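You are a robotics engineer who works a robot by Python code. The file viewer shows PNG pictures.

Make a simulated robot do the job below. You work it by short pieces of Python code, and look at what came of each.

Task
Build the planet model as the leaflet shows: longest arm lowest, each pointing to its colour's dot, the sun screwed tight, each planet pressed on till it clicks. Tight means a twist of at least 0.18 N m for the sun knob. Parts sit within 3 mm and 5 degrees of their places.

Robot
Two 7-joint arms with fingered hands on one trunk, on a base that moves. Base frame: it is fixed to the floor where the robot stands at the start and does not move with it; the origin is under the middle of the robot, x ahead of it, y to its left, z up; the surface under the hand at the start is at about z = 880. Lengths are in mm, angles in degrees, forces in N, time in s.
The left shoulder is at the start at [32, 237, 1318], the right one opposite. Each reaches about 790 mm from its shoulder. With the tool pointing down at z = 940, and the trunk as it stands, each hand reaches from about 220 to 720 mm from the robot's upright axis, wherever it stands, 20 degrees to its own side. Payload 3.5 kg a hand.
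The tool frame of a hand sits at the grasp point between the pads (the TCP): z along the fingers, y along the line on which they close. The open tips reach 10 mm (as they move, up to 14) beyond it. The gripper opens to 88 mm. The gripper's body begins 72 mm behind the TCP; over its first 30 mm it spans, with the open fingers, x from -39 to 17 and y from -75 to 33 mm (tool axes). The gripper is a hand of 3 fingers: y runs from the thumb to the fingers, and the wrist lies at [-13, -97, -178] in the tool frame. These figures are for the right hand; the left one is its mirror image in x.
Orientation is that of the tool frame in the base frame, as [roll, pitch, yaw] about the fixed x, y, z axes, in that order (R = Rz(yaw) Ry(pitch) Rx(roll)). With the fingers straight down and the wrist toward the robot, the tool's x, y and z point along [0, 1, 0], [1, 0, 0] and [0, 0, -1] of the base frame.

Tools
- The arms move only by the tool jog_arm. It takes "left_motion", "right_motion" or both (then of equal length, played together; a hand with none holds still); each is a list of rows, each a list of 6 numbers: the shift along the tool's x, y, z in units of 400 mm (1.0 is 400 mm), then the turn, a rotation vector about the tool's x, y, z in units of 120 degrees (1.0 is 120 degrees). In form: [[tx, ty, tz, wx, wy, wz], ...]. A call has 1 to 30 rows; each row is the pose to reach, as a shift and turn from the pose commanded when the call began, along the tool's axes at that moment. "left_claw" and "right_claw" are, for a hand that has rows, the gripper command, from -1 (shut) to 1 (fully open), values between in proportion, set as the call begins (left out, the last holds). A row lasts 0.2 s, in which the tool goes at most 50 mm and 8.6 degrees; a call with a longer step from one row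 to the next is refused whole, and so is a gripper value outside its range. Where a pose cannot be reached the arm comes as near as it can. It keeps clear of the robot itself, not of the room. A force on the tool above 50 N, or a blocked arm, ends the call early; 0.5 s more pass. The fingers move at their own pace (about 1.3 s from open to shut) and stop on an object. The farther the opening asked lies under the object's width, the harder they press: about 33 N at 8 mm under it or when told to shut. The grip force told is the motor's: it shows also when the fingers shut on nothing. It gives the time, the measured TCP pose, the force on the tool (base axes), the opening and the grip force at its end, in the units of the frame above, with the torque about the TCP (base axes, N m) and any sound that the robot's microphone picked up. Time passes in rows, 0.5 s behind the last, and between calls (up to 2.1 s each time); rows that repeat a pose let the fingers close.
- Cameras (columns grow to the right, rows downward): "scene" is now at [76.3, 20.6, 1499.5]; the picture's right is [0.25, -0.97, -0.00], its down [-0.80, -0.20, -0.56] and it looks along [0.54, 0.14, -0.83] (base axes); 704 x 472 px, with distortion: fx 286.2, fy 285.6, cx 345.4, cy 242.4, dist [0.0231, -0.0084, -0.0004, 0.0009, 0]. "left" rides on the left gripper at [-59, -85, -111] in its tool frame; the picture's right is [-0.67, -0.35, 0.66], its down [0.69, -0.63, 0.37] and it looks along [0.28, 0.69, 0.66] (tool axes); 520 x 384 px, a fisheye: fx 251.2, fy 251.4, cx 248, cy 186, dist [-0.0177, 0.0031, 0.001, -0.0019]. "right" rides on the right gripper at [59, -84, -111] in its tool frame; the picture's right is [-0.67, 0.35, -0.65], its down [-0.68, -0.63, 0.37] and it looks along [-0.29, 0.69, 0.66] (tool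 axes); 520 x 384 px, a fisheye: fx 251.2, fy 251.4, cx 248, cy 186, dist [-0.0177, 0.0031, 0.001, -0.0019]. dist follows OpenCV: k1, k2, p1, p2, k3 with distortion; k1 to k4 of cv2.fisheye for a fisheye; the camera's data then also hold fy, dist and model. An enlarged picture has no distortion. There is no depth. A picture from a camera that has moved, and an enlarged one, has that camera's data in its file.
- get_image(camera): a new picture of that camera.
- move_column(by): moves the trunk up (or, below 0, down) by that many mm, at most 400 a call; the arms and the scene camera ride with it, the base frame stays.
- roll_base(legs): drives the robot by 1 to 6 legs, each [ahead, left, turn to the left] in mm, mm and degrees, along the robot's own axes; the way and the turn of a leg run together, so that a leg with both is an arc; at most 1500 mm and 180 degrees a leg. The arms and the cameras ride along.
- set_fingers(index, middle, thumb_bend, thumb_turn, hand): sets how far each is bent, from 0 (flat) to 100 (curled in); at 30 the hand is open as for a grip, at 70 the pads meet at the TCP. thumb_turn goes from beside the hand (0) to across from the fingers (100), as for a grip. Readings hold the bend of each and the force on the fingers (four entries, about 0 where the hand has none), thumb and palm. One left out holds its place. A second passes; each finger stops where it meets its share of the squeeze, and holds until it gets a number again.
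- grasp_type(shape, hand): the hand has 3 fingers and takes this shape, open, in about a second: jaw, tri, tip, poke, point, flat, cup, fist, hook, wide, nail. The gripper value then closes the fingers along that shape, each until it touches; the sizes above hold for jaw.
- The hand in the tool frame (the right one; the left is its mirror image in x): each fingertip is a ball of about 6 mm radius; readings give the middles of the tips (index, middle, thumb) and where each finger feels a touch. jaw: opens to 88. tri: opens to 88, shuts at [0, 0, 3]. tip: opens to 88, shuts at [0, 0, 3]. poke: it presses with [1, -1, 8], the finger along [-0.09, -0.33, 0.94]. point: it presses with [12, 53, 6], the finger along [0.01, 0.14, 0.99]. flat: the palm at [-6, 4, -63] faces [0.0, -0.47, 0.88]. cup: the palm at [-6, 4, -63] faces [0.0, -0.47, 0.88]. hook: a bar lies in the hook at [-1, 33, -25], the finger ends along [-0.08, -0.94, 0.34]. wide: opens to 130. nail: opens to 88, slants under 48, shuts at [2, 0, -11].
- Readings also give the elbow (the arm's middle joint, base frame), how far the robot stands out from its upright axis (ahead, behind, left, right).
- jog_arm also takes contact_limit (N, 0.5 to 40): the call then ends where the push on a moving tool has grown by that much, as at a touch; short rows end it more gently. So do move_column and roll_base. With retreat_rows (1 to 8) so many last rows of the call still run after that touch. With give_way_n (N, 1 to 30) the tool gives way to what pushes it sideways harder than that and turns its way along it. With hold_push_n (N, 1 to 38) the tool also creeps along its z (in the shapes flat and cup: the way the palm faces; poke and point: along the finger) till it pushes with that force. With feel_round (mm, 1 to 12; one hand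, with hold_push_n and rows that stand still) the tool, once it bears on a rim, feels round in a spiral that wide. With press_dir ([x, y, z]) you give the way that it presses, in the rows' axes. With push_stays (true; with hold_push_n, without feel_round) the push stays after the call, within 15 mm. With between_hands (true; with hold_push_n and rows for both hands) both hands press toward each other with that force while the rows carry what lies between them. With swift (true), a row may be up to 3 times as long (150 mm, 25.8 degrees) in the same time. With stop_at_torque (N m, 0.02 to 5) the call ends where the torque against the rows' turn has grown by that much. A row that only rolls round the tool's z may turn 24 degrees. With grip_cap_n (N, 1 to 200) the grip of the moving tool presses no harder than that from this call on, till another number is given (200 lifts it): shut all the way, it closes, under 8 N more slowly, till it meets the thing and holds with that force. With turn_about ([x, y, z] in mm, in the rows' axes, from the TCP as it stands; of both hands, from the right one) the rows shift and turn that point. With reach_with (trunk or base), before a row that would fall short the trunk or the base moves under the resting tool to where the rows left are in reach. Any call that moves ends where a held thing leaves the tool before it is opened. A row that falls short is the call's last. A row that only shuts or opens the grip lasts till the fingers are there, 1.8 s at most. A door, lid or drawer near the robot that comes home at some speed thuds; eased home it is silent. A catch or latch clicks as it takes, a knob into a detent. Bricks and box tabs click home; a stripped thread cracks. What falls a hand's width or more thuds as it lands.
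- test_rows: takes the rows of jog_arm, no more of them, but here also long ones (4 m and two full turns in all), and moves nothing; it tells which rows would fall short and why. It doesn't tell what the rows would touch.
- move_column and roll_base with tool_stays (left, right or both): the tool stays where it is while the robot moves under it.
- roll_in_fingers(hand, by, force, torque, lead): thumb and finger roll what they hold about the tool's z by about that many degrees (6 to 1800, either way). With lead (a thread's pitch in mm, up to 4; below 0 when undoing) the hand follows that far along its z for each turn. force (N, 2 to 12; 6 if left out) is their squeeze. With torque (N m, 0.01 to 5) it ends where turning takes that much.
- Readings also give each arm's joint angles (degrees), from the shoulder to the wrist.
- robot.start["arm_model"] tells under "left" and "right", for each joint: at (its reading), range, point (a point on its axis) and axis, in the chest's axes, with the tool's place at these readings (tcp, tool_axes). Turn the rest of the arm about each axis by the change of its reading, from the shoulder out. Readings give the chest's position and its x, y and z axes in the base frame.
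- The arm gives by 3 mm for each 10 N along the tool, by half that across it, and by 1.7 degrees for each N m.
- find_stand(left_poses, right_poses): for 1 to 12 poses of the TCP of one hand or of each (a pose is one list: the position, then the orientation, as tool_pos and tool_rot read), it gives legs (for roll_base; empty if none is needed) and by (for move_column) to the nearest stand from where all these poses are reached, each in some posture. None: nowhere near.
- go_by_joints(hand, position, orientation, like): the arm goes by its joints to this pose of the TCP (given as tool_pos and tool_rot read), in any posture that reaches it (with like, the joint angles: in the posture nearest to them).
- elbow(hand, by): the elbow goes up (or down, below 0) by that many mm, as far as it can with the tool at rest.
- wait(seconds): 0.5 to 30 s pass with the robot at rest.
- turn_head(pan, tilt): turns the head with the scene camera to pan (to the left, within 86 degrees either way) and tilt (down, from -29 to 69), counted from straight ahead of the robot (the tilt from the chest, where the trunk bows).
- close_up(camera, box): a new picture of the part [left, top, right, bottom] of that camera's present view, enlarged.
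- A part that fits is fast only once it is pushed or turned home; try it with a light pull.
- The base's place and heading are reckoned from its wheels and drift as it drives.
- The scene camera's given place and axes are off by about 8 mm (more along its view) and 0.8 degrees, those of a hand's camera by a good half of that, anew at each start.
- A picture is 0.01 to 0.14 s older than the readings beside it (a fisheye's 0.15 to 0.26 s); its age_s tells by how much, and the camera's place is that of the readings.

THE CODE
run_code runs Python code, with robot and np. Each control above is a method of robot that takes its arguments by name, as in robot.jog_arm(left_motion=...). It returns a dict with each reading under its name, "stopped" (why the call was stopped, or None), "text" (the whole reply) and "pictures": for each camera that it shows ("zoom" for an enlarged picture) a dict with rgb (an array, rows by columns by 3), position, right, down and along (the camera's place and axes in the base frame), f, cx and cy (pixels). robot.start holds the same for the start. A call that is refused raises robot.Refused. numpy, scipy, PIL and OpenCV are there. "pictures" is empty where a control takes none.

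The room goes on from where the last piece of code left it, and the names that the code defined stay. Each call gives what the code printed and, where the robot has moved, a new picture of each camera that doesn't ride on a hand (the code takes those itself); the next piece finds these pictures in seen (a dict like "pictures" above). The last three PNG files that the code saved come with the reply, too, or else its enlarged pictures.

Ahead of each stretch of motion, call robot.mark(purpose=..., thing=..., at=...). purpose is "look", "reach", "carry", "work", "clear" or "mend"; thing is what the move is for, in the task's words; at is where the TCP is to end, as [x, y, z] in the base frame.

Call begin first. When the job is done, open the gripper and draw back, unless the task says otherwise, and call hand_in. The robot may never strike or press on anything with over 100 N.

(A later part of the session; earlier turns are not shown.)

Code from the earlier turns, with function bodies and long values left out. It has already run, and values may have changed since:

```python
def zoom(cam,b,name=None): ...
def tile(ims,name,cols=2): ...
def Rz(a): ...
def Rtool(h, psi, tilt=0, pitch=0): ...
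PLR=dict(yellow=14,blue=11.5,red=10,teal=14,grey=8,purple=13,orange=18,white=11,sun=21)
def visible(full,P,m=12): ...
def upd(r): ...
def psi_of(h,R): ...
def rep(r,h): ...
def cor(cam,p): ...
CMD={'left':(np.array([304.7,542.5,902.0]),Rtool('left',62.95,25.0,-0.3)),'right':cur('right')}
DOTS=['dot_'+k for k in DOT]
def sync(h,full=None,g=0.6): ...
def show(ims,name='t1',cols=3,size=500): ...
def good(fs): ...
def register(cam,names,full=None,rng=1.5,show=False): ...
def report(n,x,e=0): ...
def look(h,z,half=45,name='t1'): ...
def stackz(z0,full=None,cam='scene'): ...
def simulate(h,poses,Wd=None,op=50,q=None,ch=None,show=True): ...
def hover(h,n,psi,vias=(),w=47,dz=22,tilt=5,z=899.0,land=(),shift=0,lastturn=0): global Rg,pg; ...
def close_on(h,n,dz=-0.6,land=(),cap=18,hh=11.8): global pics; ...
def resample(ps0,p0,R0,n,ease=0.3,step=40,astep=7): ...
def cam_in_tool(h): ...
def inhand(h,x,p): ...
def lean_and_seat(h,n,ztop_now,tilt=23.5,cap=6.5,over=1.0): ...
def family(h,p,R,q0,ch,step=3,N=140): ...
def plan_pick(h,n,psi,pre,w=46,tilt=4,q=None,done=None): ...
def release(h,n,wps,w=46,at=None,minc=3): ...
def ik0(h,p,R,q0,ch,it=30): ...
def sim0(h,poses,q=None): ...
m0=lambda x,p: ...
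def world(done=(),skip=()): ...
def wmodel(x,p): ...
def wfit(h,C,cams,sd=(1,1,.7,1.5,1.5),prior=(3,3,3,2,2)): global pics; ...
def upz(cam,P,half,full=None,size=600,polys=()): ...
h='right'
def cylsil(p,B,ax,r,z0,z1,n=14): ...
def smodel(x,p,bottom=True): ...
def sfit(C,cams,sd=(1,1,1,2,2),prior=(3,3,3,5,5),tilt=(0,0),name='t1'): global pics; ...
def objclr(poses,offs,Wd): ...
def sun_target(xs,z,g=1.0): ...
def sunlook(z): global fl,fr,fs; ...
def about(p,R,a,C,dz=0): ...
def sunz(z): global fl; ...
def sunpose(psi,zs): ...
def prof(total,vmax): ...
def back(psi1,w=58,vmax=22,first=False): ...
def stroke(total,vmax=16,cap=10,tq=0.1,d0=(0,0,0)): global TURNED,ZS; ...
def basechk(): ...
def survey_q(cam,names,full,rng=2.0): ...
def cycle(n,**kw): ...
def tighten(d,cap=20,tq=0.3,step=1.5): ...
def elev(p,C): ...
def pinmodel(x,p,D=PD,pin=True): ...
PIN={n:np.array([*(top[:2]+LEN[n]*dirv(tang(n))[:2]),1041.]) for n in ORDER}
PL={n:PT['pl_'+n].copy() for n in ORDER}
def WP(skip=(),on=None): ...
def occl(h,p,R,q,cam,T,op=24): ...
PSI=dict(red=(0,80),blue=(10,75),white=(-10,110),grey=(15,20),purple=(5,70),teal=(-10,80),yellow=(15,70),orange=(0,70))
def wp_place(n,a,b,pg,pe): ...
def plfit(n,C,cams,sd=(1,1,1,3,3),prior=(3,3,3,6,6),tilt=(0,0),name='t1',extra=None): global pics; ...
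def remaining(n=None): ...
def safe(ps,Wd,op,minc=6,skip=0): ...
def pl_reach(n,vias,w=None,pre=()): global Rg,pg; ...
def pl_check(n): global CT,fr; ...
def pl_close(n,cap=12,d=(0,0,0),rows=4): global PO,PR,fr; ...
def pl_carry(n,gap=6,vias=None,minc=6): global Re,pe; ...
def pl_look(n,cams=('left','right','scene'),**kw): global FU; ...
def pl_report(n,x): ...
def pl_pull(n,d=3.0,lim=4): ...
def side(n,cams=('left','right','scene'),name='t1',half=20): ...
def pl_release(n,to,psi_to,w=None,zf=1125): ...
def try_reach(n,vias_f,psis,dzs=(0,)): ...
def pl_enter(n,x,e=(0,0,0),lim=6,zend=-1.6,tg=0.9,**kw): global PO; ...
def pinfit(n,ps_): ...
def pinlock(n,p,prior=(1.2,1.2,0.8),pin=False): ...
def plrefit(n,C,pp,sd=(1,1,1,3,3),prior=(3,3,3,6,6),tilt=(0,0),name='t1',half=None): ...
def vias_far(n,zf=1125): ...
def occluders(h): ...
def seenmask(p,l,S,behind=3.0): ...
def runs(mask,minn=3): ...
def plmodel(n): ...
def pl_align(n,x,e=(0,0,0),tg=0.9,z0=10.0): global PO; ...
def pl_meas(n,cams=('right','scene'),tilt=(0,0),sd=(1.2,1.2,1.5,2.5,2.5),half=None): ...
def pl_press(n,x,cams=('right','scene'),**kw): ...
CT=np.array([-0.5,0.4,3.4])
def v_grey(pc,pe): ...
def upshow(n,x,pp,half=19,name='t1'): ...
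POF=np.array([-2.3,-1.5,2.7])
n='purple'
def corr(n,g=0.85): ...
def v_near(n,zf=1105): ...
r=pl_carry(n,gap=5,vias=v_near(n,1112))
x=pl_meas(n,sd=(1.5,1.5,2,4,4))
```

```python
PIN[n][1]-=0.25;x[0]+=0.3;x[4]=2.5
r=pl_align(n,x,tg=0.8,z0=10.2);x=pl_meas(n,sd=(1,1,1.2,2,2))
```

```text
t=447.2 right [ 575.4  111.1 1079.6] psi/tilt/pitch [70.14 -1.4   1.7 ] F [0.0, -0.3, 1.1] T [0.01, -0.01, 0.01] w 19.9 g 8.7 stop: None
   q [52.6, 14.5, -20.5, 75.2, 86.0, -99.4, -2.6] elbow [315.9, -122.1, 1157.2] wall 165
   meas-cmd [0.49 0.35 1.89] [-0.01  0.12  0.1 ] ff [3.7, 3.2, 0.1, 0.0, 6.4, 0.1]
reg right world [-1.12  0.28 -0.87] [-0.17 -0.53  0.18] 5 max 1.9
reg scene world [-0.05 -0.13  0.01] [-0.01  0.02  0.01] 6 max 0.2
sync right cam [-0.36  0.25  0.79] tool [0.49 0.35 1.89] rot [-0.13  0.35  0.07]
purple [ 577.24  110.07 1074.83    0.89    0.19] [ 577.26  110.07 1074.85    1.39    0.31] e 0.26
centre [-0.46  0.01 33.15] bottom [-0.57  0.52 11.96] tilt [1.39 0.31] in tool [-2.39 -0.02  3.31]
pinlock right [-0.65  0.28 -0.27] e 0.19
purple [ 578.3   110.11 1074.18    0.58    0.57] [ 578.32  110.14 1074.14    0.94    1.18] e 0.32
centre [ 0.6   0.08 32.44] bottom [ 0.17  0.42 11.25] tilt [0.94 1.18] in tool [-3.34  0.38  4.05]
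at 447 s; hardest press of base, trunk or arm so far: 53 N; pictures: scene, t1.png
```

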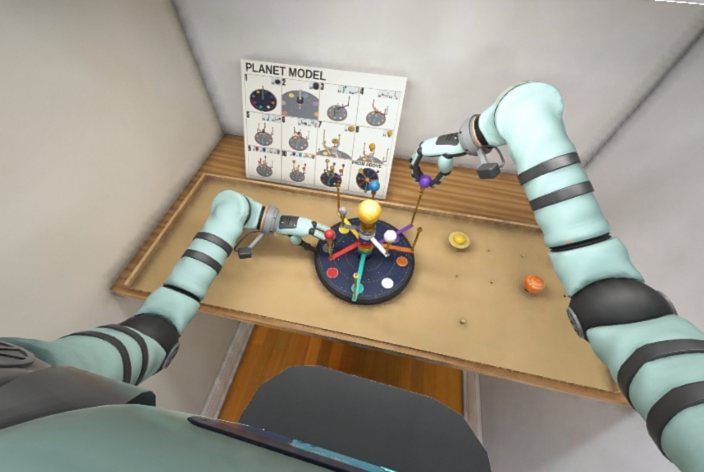

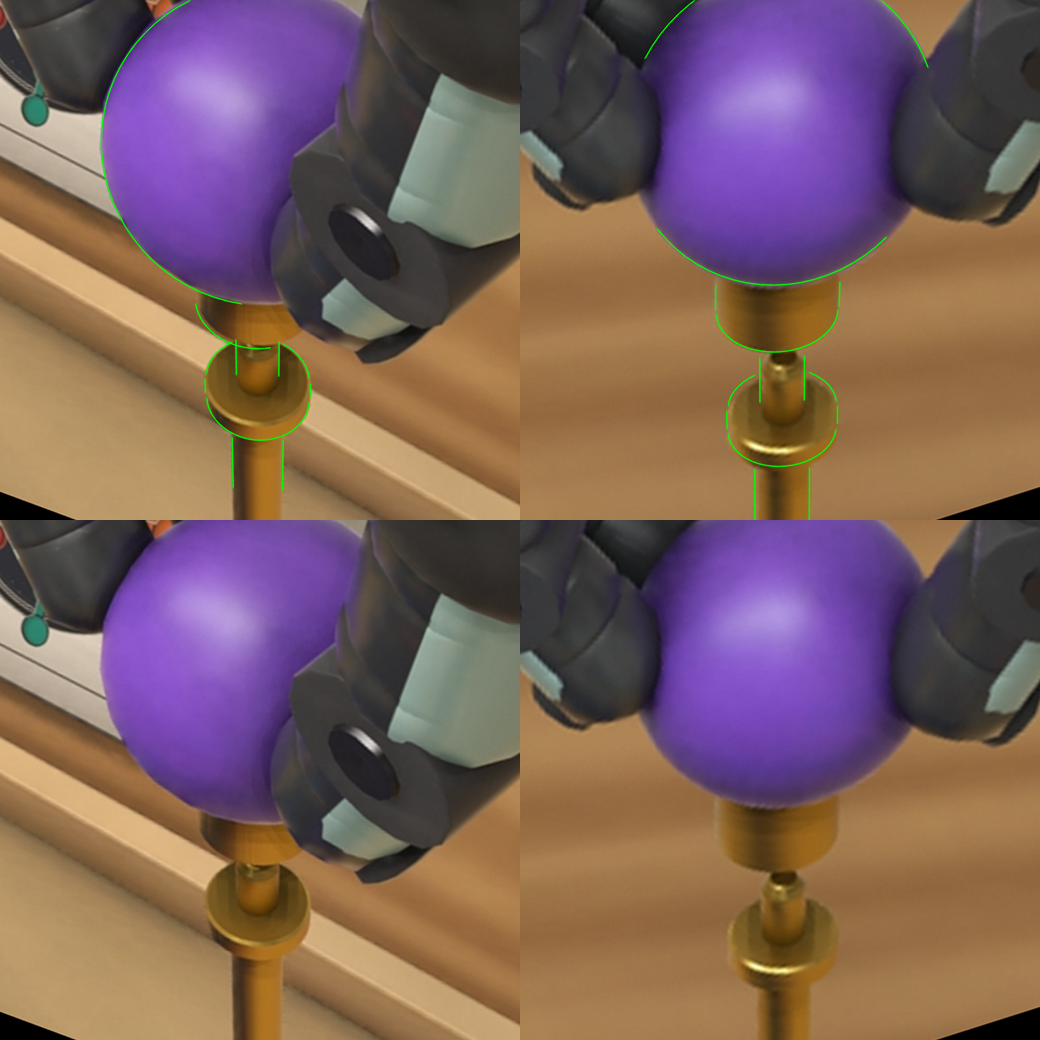

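```python
ok=pl_press(n,x,zend=-2.5,lim=7);print(ok)
```

```text
clr 12.2
t=449.7 right [ 574.1  110.4 1066.2] psi/tilt/pitch [70.05 -2.1   1.5 ] F [0.7, -0.4, 2.9] T [-0.01, -0.02, 0.0] w 18.6 g 12.1 stop: None
   q [50.9, 13.4, -19.7, 75.3, 83.5, -98.7, -4.4] elbow [309.3, -122.4, 1146.3] wall 165
    ['heard: snap']
   meas-cmd [-0.39 -0.22  1.89] [ 0.07  0.01 -0.02] ff [6.1, 4.6, 0.0, 0.0, 9.9, 0.1]
now at -2.5
t=450.9 right [ 573.5  110.4 1069.6] psi/tilt/pitch [70.05 -2.    1.4 ] F [-0.3, 0.0, -0.9] T [-0.02, -0.04, 0.0] w 20.0 g 8.3 stop: None
   q [51.0, 13.5, -19.8, 75.8, 83.9, -99.2, -3.6] elbow [307.4, -123.1, 1145.5] wall 165
   meas-cmd [-0.99 -0.22  1.36] [ 0.01  0.14 -0.03] ff [3.7, 3.2, 0.0, 0.0, 6.4, 0.0]
['left_mean force: [-0.19, 0.43, 0.29]', 'right_mean force: [-0.05, -0.03, -0.68]']
True
at 451 s; hardest press of base, trunk or arm so far: 53 N; pictures: scene, t1.png
```

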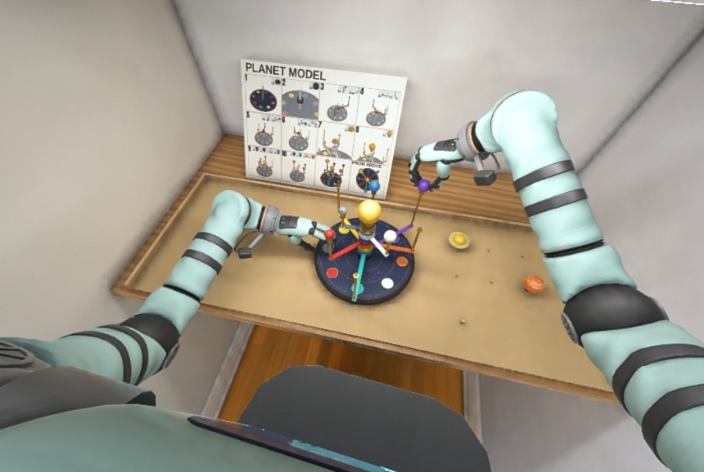

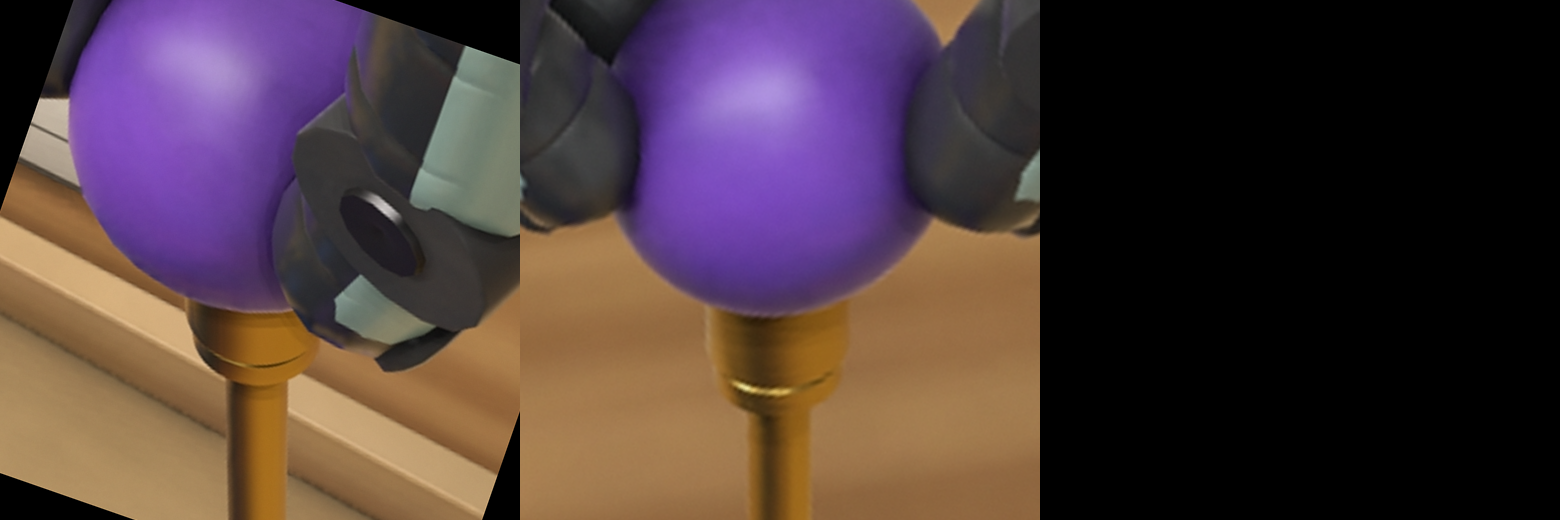

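```python
r=pl_pull(n,2.0);side(n,('right','scene'))
assert r['right_force'][2]<-1
r=pl_release('purple',[578,40,1105],50,zf=1108)
n='teal'
try_reach(n,lambda a:[(np.array([582,-130,1040.]),Rtool(h,a+15))],(-10,-30),(0,-40,-60))
```

```text
t=452.1 right [ 573.9  110.8 1069.9] psi/tilt/pitch [70.25 -2.    1.5 ] F [-0.9, -1.0, -0.9] T [0.01, -0.01, 0.02] w 20.0 g 8.4 stop: None
   q [51.1, 13.5, -19.8, 75.6, 83.9, -99.2, -3.7] elbow [309.8, -122.6, 1147.2] wall 165
   meas-cmd [-0.59  0.18 -0.34] [0.1  0.11 0.18] ff [3.9, 3.2, 0.0, 0.0, 6.3, 0.0]
['left_mean force: [0.05, -0.16, 0.27]', 'right_mean force: [-0.15, -0.28, -1.09]']
Traceback (most recent call last):
  File "code214", line 2, in <module>
    assert r['right_force'][2]<-1
           ^^^^^^^^^^^^^^^^^^^^^^
AssertionError
at 452 s; hardest press of base, trunk or arm so far: 53 N; pictures: scene, t1.png
```

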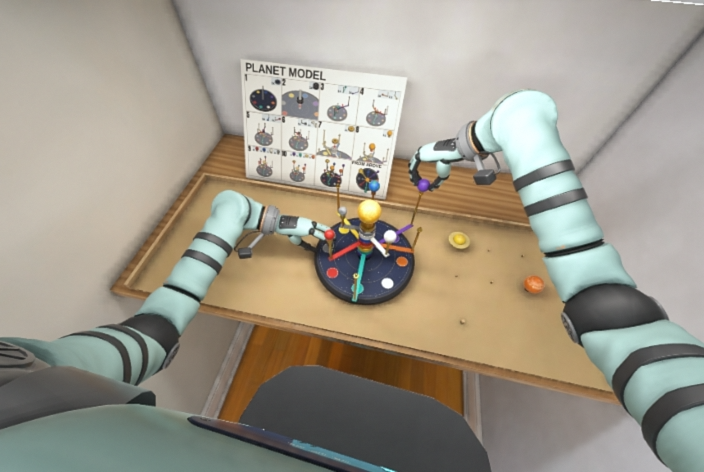

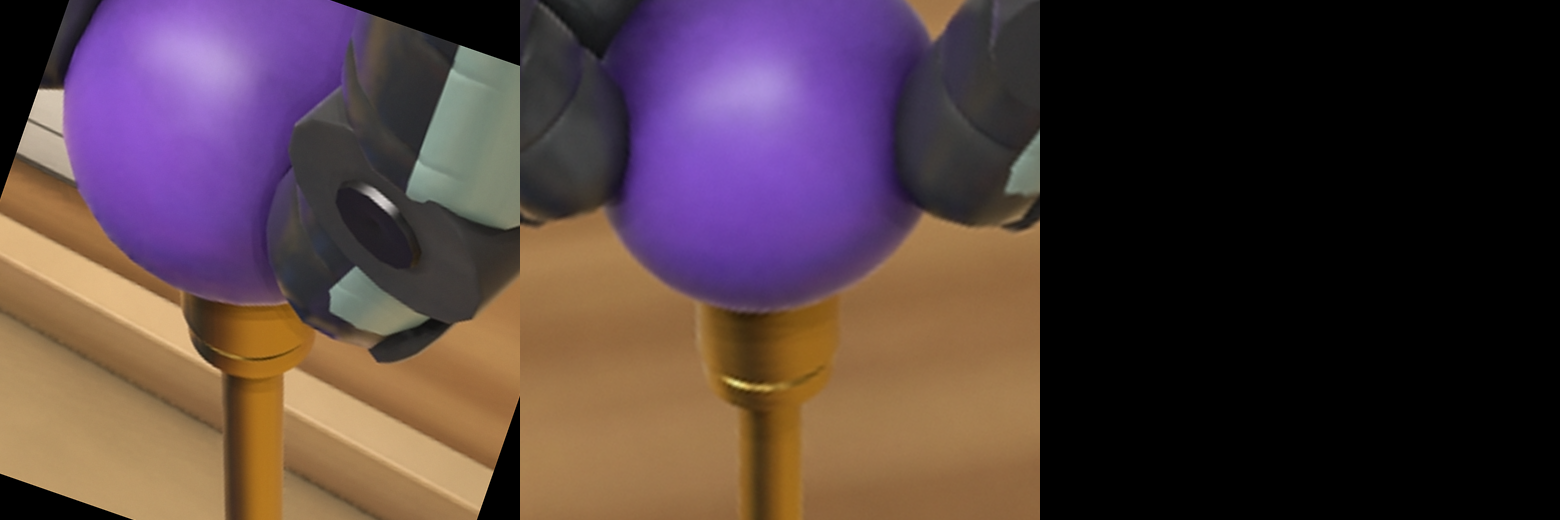

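```python
r=pl_release('purple',[578,40,1105],50,zf=1108)
n='teal'
try_reach(n,lambda a:[(np.array([582,-130,1040.]),Rtool(h,a+15))],(-10,-30),(0,-40,-60))
```

```text
sim right 6 rows err 0.2 margin 36 elbowwall 120 clr 5 q [  49.   22.  -17.   86.   82. -104.   19.] elbow [ 304. -168. 1149.]
  plain: err 0.2 margin 36 wall [167. 165. 157. 141. 128. 120.] [  49.   22.  -17.   86.   82. -104.   19.]
  clr [ 5. 14. 21. 19. 30. 41.]
test: every row is in reach
right fingertips at the last pose, as now bent (base frame): [[584.0, 54.0, 1103.0], [595.0, 46.0, 1103.0], [568.0, 28.0, 1104.0]]
t=454.8 right [ 576.6   40.4 1106.7] psi/tilt/pitch [50.1 -0.1  0.4] F [-0.3, -0.2, -0.3] T [0.01, -0.02, -0.01] w 37.4 g 0.1 stop: None
   q [48.7, 22.9, -18.0, 87.7, 83.0, -104.1, 20.1] elbow [303.6, -174.5, 1150.8] wall 114
   meas-cmd [-1.4  0.4  1.7] [ 0.24 -0.33  0.1 ] ff [0.0, 0.1, 0.0, 0.1, 0.0, 0.1]
0 -10 wall 31 margin 47 clr 52
0 -30 wall 42 margin 46 clr 50
swivel -40 q [  47.    0.    7.   88.   69. -126.   13.] elbow [ 288.  -74. 1119.] wall 215 margin 23
-40 -10 wall 113 margin 24 clr 52
-40 -30 wall 123 margin 24 clr 50
swivel -60 q [  47.    0.    7.   88.   69. -126.   13.] elbow [ 288.  -74. 1119.] wall 215 margin 23
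-60 -10 wall 113 margin 24 clr 52
-60 -30 wall 123 margin 24 clr 50
at 455 s; hardest press of base, trunk or arm so far: 53 N; pictures: scene
```

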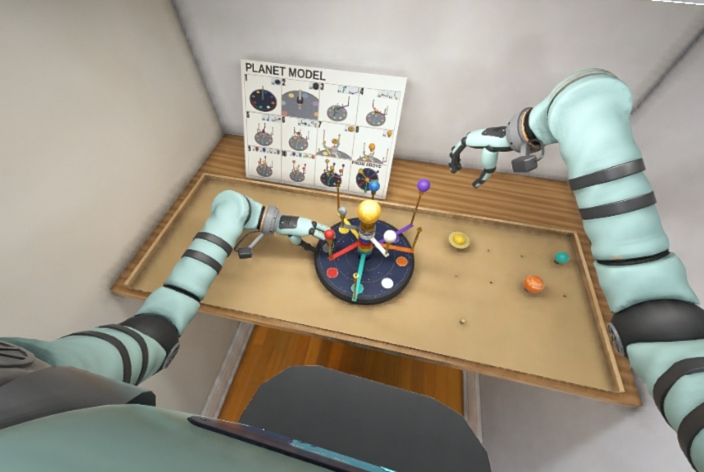

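```python
robot.mark(purpose='reach',thing='teal planet',at=[float(v) for v in PL[n].round()])
r=upd(robot.elbow(hand='right',by=-30));rep(r,h)
POF=np.array([-2.4,-1.0,2.4])
x=pl_reach(n,[(np.array([582,-130,1040.]),Rtool(h,8))])
```

```text
t=455.7 right [ 576.8   40.9 1106.2] psi/tilt/pitch [50.2 -0.   0.2] F [0.2, -0.4, 0.6] T [-0.03, 0.0, 0.01] w 37.5 g 0.1 stop: None
   q [46.4, 5.9, 1.0, 87.3, 73.5, -121.2, 15.2] elbow [295.4, -97.2, 1122.4] wall 191
reg scene world [-0.01 -0.11  0.06] [0.   0.02 0.01] 6 max 0.3
scene sees [3.22 0.16 2.49] 9.00 0.18
sim right 17 rows err 0.3 margin 30 elbowwall 100 clr 50 q [ 25.  19.  11.  74.  34. -75.  23.] elbow [ 204. -192. 1066.]
  plain: err 0.3 margin 30 wall [185. 178. 169. 160. 152. 143. 134. 124. 114. 105. 100. 100. 100. 100. 100. 101. 101.] [ 25.  19.  11.  74.  34. -75.  23.]
  clr [ 50.  67.  89. 115. 129. 132. 113.  96.  86.  74.  61.  60.  60.  60.  60.  60.  60.]
test: every row is in reach
right fingertips at the last pose, as now bent (base frame): [[610.0, -243.0, 910.0], [609.0, -257.0, 910.0], [560.0, -239.0, 911.0]]
t=459.6 right [ 585.2 -242.9  913.8] psi/tilt/pitch [-9.9  0.3  0.4] F [-0.1, -0.1, 0.3] T [0.02, -0.01, 0.0] w 38.6 g 0.1 stop: None
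   q [24.1, 23.7, 4.2, 74.7, 37.6, -73.7, 28.5] elbow [199.7, -213.6, 1074.9] wall 79
   meas-cmd [1.13 0.03 0.34] [ 0.23 -0.45  0.1 ] ff [0.0, 0.1, 0.1, 0.0, 0.1, 0.0]
reg right world [-1.01  0.14 -0.65] [-0.14 -0.06  0.04] 2 max 0.6
sync right cam [0.61 0.87 0.06] tool [1.13 0.03 0.34] rot [ 0.23 -0.35  0.02]
teal [ 583.01 -245.43  910.66    0.83    1.65] [ 582.97 -245.38  910.73    0.67    1.36] e 0.23
planet in tool: by camera [-3.45 -0.86  2.65] by record [-2.79 -1.46  2.5 ] off [ 0.31 -0.26 -0.33] tips [[5.4, 25.5, 3.0], [-9.8, 24.5, 2.5], [0.1, -26.5, 1.9]]
at 460 s; hardest press of base, trunk or arm so far: 53 N; pictures: scene, t1.png
```

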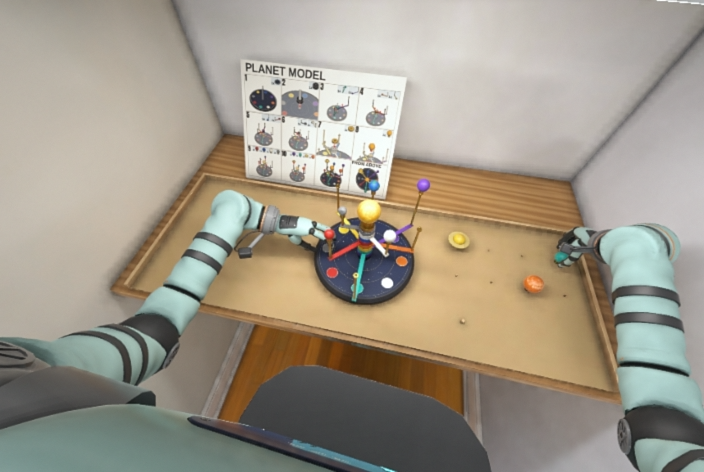

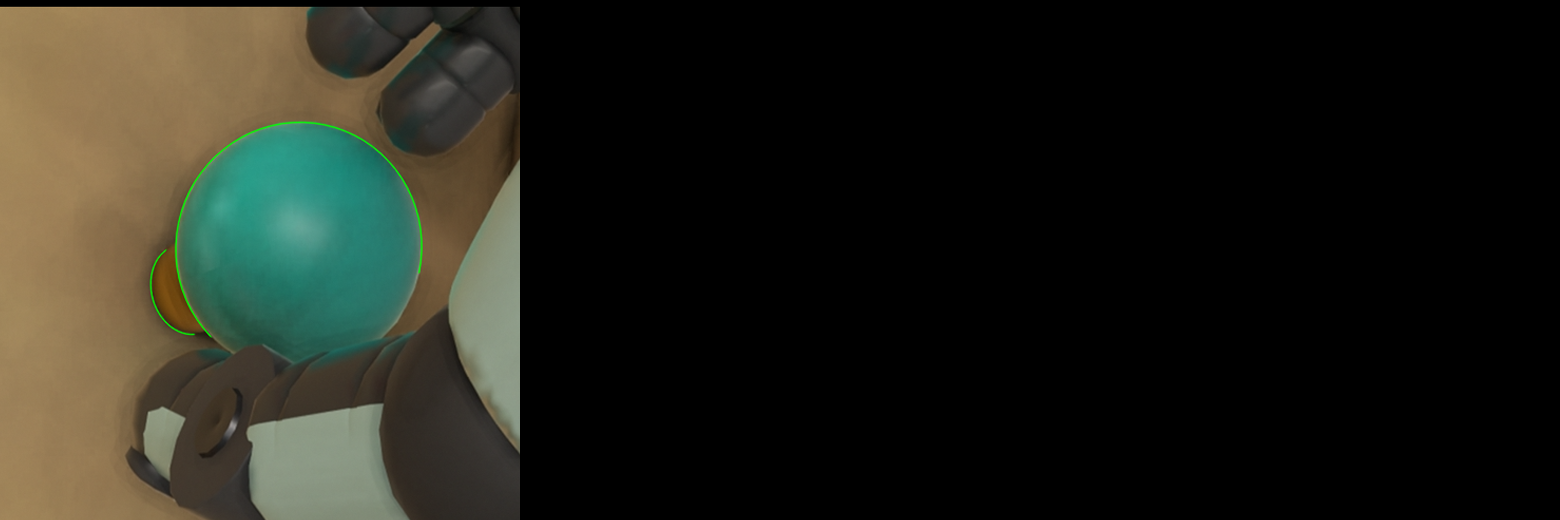

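```python
x=pl_close(n,12,corr(n,0.7),rows=6)
```

```text
t=461.8 right [ 585.1 -242.9  914.3] psi/tilt/pitch [-9.9  0.3  0.4] F [-0.1, 0.1, 1.0] T [-0.01, 0.01, -0.01] w 18.0 g 8.5 stop: None
   q [24.2, 23.7, 4.2, 74.7, 37.6, -73.7, 28.6] elbow [199.7, -213.6, 1074.9] wall 79
   meas-cmd [0.66 0.32 0.87] [ 0.09 -0.23  0.08] ff [3.8, 4.1, 0.0, 0.1, 8.2, 0.0]
[[5.6, 14.3, 2.7], [-9.5, 13.5, 3.4], [0.1, -17.0, 3.1]] [[3.8, 9.1, 3.8], [-7.3, 11.1, 5.6], [-0.3, -13.5, 3.8]]
reg right world [-0.79  0.26  0.18] [-0.05 -0.06 -0.01] 1 max 0.3
sync right cam [0.45 1.39 1.47] tool [0.66 0.32 0.87] rot [ 0.08 -0.17  0.05]
teal [ 583.96 -245.23  911.56    1.08    3.04] [ 583.81 -245.08  911.8     0.71    1.23] e 0.20
moved [1.14 0.04 0.74] in tool [-2.45 -0.5   2.22] [-3.32 -0.36  3.01]
at 462 s; hardest press of base, trunk or arm so far: 53 N; pictures: scene, t1.png
```

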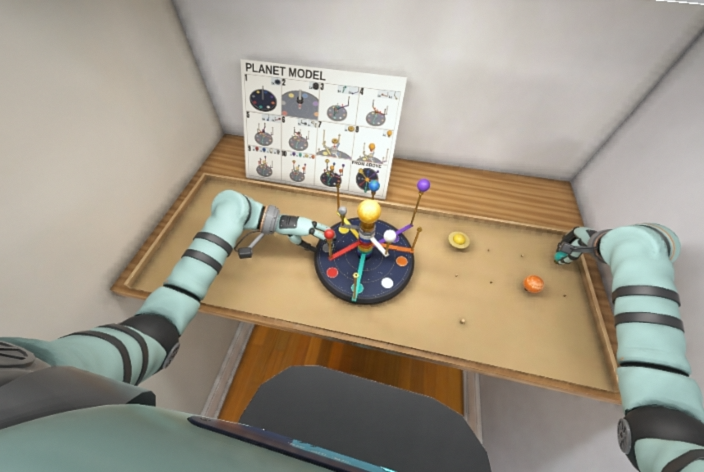

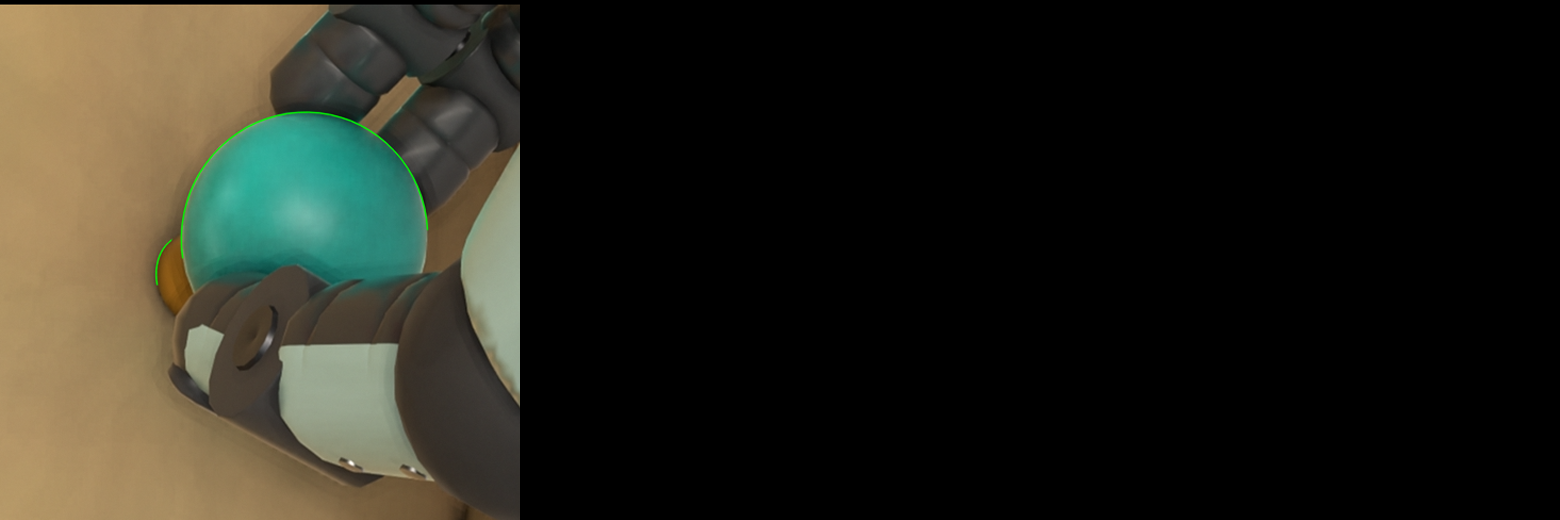

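```python
PO=np.array([-2.8,-0.5,4.0]);PSI['teal']=(-10,95)
def v_teal(pc,pe):
    Rc=CMD[h][1];D=105
    return [(pc+[0,0,68],Rc),(np.array([540,-100,1010.]),Rz(0.15*D)@Rc),(np.array([430,45,1092.]),Rz(0.6*D)@Rc),(np.array([pe[0]+5,pe[1]-18,1115.]),Rz(0.97*D)@Rc)]
r=pl_carry(n,gap=5,vias=v_teal);x=pl_meas(n,sd=(1.5,1.5,2,4,4))
```

```text
held [ 88.  88.  89.  94.  97.  86.  73.  68.  76.  93. 102. 114. 108.  87.  73.  67.  65.  50.  44.  48.  50.  39.  22.   7.   4.]
sim right 25 rows err 0.0 margin 22 elbowwall 75 clr 23 q [  33.   -1.  -30.  112.   97. -133.   21.] elbow [ 229.  -64. 1069.]
  plain: err 0.0 margin 22 wall [ 78.  78.  76.  75.  75.  81.  91. 101. 113. 122. 126. 129. 133. 136. 138. 141. 148. 158. 169. 181. 193. 206. 217. 227. 228.] [  33.   -1.  -30.  112.   97. -133.   21.]
  clr [ 59.  59.  59.  59.  64.  79.  69.  68.  78.  97. 102. 115.  98.  75.  61.  57.  53.  40.  37.  46.  52.  47.  35.  25.  23.]
test: every row is in reach
right fingertips at the last pose, as now bent (base frame): [[340.0, 214.0, 1076.0], [354.0, 215.0, 1076.0], [348.0, 183.0, 1076.0]]
t=467.8 right [ 346.2  199.7 1079.8] psi/tilt/pitch [95.   0.2 -0.1] F [0.6, 0.6, -0.3] T [0.01, 0.01, 0.01] w 17.2 g 8.5 stop: None
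   q [42.5, 12.7, -40.0, 113.3, 96.9, -111.9, 19.4] elbow [275.2, -121.5, 1104.4] wall 168
   meas-cmd [ 1.09 -0.28 -0.21] [-0.36 -0.06  0.  ] ff [4.0, 4.6, 0.0, 0.0, 7.4, 0.0]
reg right world [-1.18 -0.26 -0.52] [ 0.08 -0.22  0.21] 1 max 0.2
reg scene world [-0.03 -0.12  0.02] [-0.01  0.02  0.  ] 5 max 0.2
sync right cam [-1.84  0.17 -1.23] tool [ 1.09 -0.28 -0.21] rot [-0.4   0.14  0.04]
teal [ 345.71  199.21 1074.38   -0.27    1.94] [ 345.73  199.35 1074.35   -0.31    1.78] e 0.36
centre [-2.2  -0.4  32.65] bottom [-2.86 -0.51 11.36] tilt [-0.31  1.78] in tool [-0.74 -0.7   5.43]
pinlock right [-0.11  0.66  0.34] e 0.26
teal [ 345.94  198.87 1073.69   -0.39    1.78] [ 346.05  199.16 1073.52   -0.95    1.87] e 0.27
centre [-1.88 -0.59 31.82] bottom [-2.57 -0.94 10.54] tilt [-0.95  1.87] in tool [-1.05 -0.92  6.25]
at 468 s; hardest press of base, trunk or arm so far: 53 N; pictures: scene, t1.png
```

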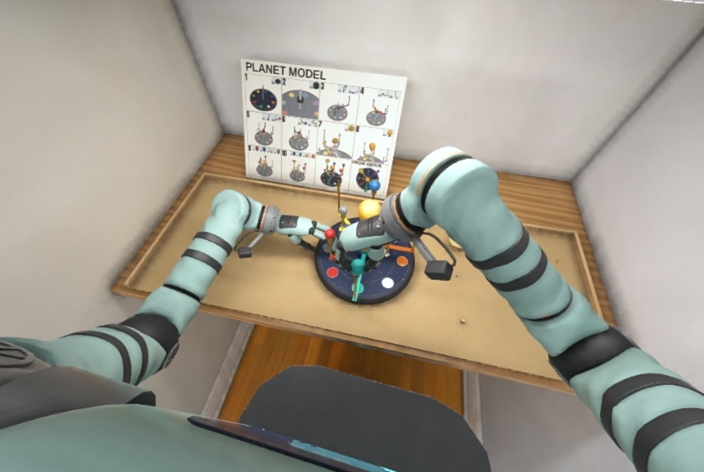

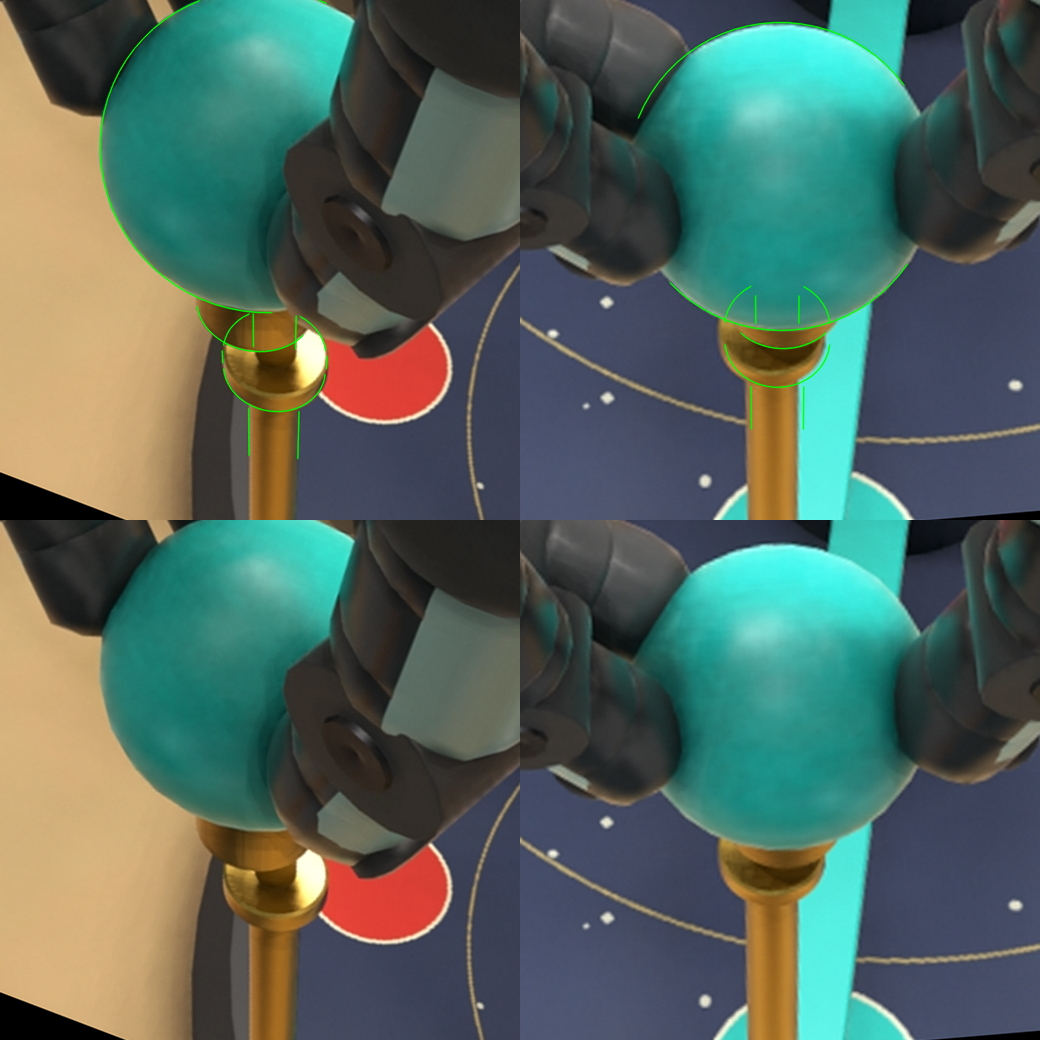

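```python
PIN[n][1]+=0.5
r=pl_align(n,x,e=(-0.2,0,0),tg=0.7,z0=10.3);x=pl_meas(n,sd=(1,1,1.2,2,2))
```

```text
t=468.8 right [ 346.9  200.9 1078.2] psi/tilt/pitch [95.01 -0.9   0.7 ] F [-0.2, 0.3, 0.0] T [-0.02, 0.01, -0.01] w 17.2 g 7.9 stop: None
   q [41.8, 12.5, -39.7, 113.8, 95.3, -111.2, 18.1] elbow [270.5, -119.6, 1100.0] wall 170
   meas-cmd [ 0.2  -0.19 -1.34] [-0.01  0.18 -0.01] ff [4.0, 4.5, 0.0, 0.0, 7.4, 0.0]
reg right world [-1.58 -1.4   1.24] [-0.1  -0.13  0.3 ] 3 max 1.2
reg scene world [-0.06 -0.12  0.03] [-0.01  0.02  0.  ] 5 max 0.4
sync right cam [-1.94  0.08 -0.74] tool [ 0.2  -0.19 -1.34] rot [-0.1   0.28 -0.11]
teal [ 347.87  200.71 1073.67   -1.19   -2.46] [ 348.08  201.09 1073.49   -2.31   -2.43] e 0.28
centre [ 0.15  0.85 31.79] bottom [ 1.06 -0.01 10.52] tilt [-2.31 -2.43] in tool [-1.57 -0.2   5.77]
pinlock right [-0.22  0.64  0.29] e 0.21
teal [ 348.39  200.77 1072.59   -2.09   -3.33] [ 348.45  200.91 1072.61   -2.6    -3.21] e 0.52
centre [ 0.52  0.67 30.91] bottom [ 1.71 -0.3   9.66] tilt [-2.6  -3.21] in tool [-1.9  -0.43  6.65]
at 469 s; hardest press of base, trunk or arm so far: 53 N; pictures: scene, t1.png
```

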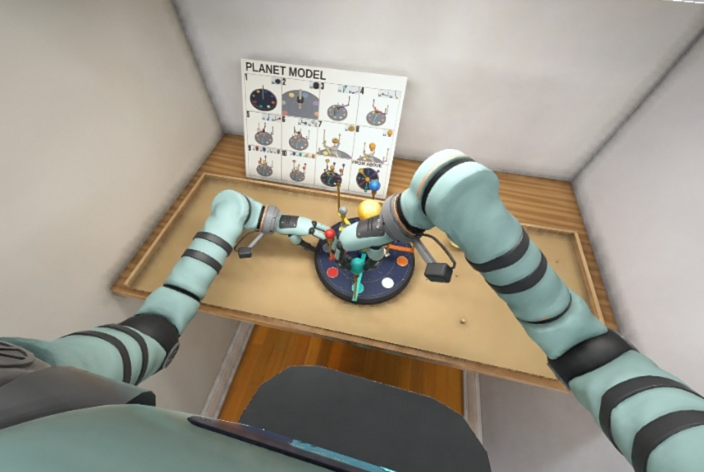

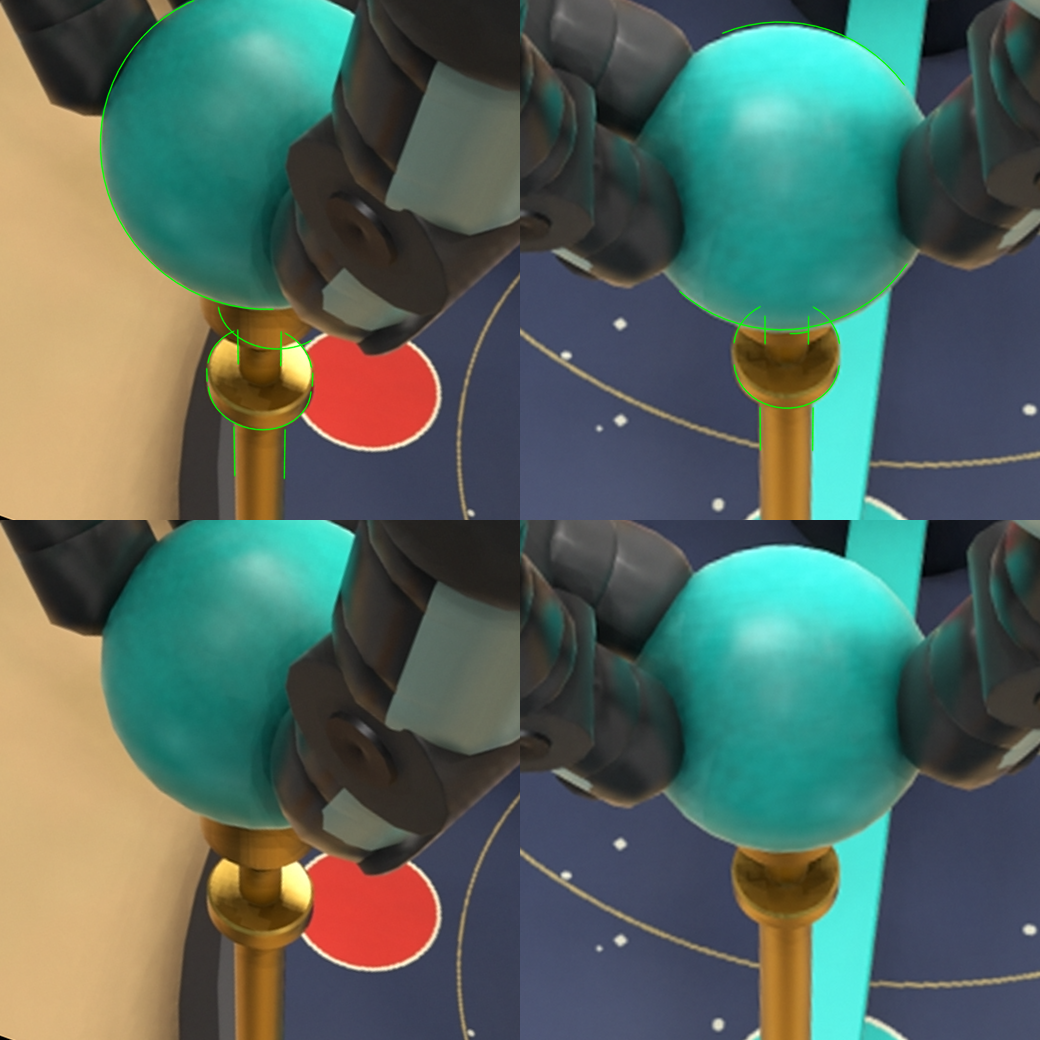

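```python
x=np.array([*(PIN[n]+[0.3,0.35,31.4]),-0.5,0.5])
def pl_press(n,x,cams=('right','scene'),extra=0,**kw):
    robot.mark(purpose='work',thing=n+' planet',at=[float(v) for v in (CMD[h][0]-[0,0,11]).round()])
    r=pl_enter(n,x,tg=0.5,**kw)
    if r['snap']: pl_pull(n,float(np.clip(1.9+0.7*r['right_force'][2],1.5,4.5))+extra,lim=7)
    side(n,cams,half=PLR[n]+8);return r['snap']
ok=pl_press(n,x,zend=-2.5,lim=7,extra=1.3);print(ok)
```

```text
clr 12.6
t=471.3 right [ 345.8  201.9 1067.2] psi/tilt/pitch [95.11 -1.4   0.6 ] F [-2.7, 0.0, 5.2] T [-0.01, 0.01, 0.0] w 18.6 g 12.0 stop: None
   q [40.5, 12.9, -40.9, 113.2, 93.0, -108.7, 15.4] elbow [268.2, -126.2, 1098.9] wall 163
    ['heard: snap']
   meas-cmd [-0.37  1.1   0.57] [-0.28 -0.16  0.12] ff [9.0, 5.9, 0.1, 0.1, 11.9, 0.1]
now at -2.5
t=472.5 right [ 347.2  200.4 1070.9] psi/tilt/pitch [95.01 -1.4   0.5 ] F [-1.1, 0.0, -1.7] T [0.01, 0.01, 0.01] w 16.9 g 8.6 stop: None
   q [41.4, 13.2, -40.8, 113.5, 93.7, -109.0, 16.3] elbow [271.4, -123.7, 1101.9] wall 166
   meas-cmd [ 1.03 -0.4  -1.53] [-0.38 -0.17  0.02] ff [4.6, 4.2, 0.0, 0.1, 6.3, 0.1]
['left_mean force: [0.2, 0.15, -0.15]', 'right_mean force: [-0.69, 0.53, -1.74]']
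True
at 473 s; hardest press of base, trunk or arm so far: 53 N; pictures: scene, t1.png
```

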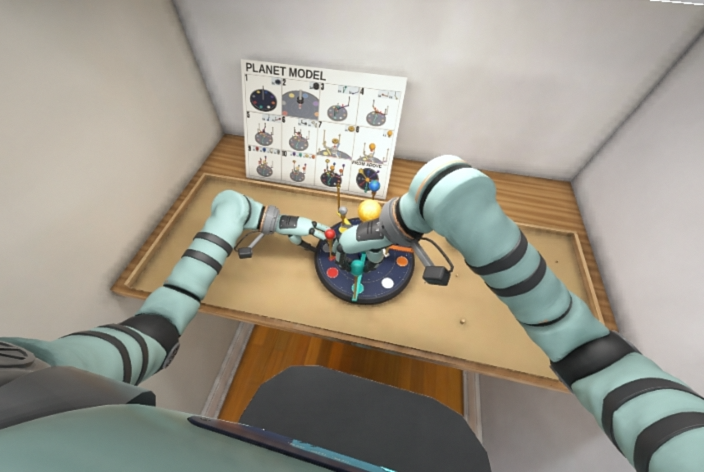

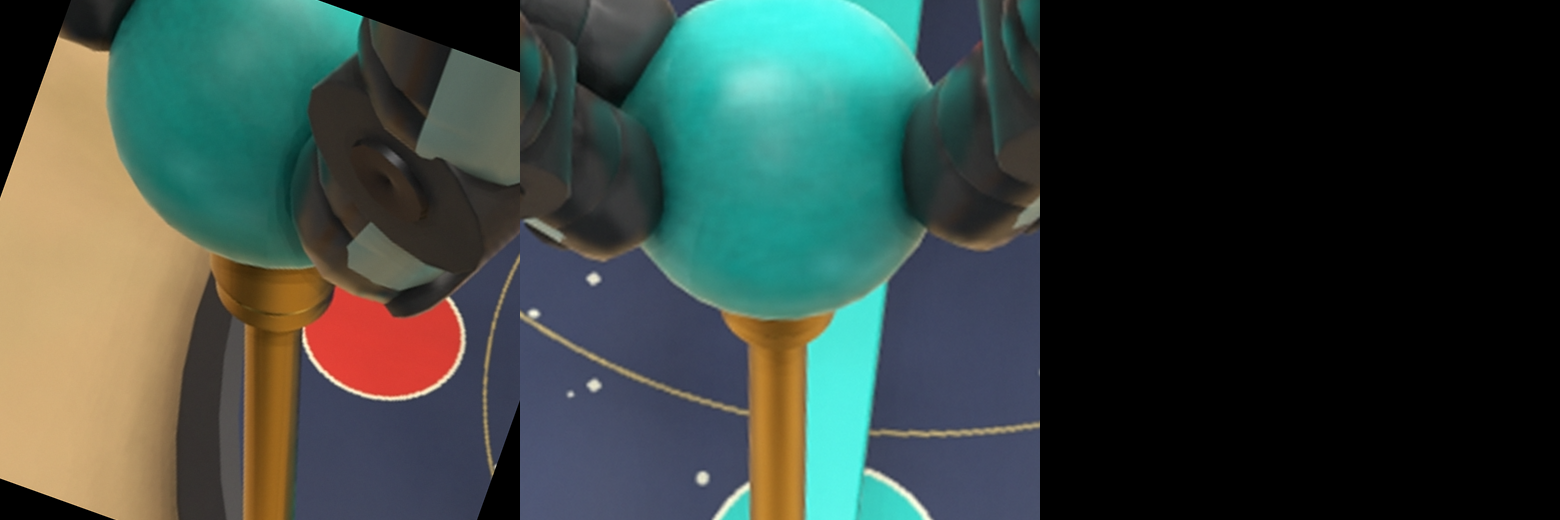

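```python
r=pl_release('teal',[410,110,1122],72,zf=1112)
n='yellow'
fs,_=register('scene',DOTS);fr,_=register('right',DOTS+['pl_orange']);sync(h,fr,0.4);fl,_=register('left',DOTS)
print([visible(cor(c,f),PL[n]) for c,f in (('scene',fs),('right',fr),('left',fl))])
tile([upz(c,PL[n]-[0,0,4],34,f,520)[0] for c,f in (('scene',fs),('right',fr),('left',fl)) if visible(cor(c,f),PL[n])],'t1',3)
a=zoom('scene',[296,150,320,166]);b=zoom('scene',[318,160,346,190]);show([a['rgb'],b['rgb']],'t2',2,700)
```

```text
sim right 6 rows err 0.0 margin 26 elbowwall 95 clr 4 q [  44.   27.  -30.  118.   98. -111.   33.] elbow [ 283. -194. 1135.]
  plain: err 0.0 margin 26 wall [165. 165. 152. 127. 107.  95.] [  44.   27.  -30.  118.   98. -111.   33.]
  clr [ 4. 16. 26. 39. 39. 43.]
test: every row is in reach
right fingertips at the last pose, as now bent (base frame): [[410.0, 124.0, 1119.0], [423.0, 120.0, 1119.0], [405.0, 94.0, 1119.0]]
t=475.2 right [ 413.6  109.6 1120.7] psi/tilt/pitch [72.   0.2  0.2] F [0.0, -0.6, 0.2] T [0.02, -0.01, -0.03] w 36.6 g 0.0 stop: None
   q [44.3, 28.0, -30.4, 118.4, 98.4, -109.8, 33.1] elbow [286.5, -199.7, 1139.1] wall 89
   meas-cmd [ 3.6 -0.4 -1.3] [ 0.25  0.13 -0.  ] ff [0.0, 0.1, 0.0, 0.1, 0.1, 0.0]
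reg scene world [-0.07 -0.17  0.02] [-0.01  0.03  0.01] 6 max 0.3
reg right world [-1.68  0.8  -0.2 ] [ 0.3  -0.33  0.23] 1 max 0.4
sync right cam [-0.3  -0.6  -1.67] tool [ 3.6 -0.4 -1.3] rot [0.34 0.32 0.06]
reg left world [ 0.12 -1.3  -1.34] [ 0.05  0.07 -0.1 ] 5 max 1.7
[np.True_, np.False_, np.True_]
at 475 s; hardest press of base, trunk or arm so far: 53 N; pictures: scene, t1.png, t2.png
```

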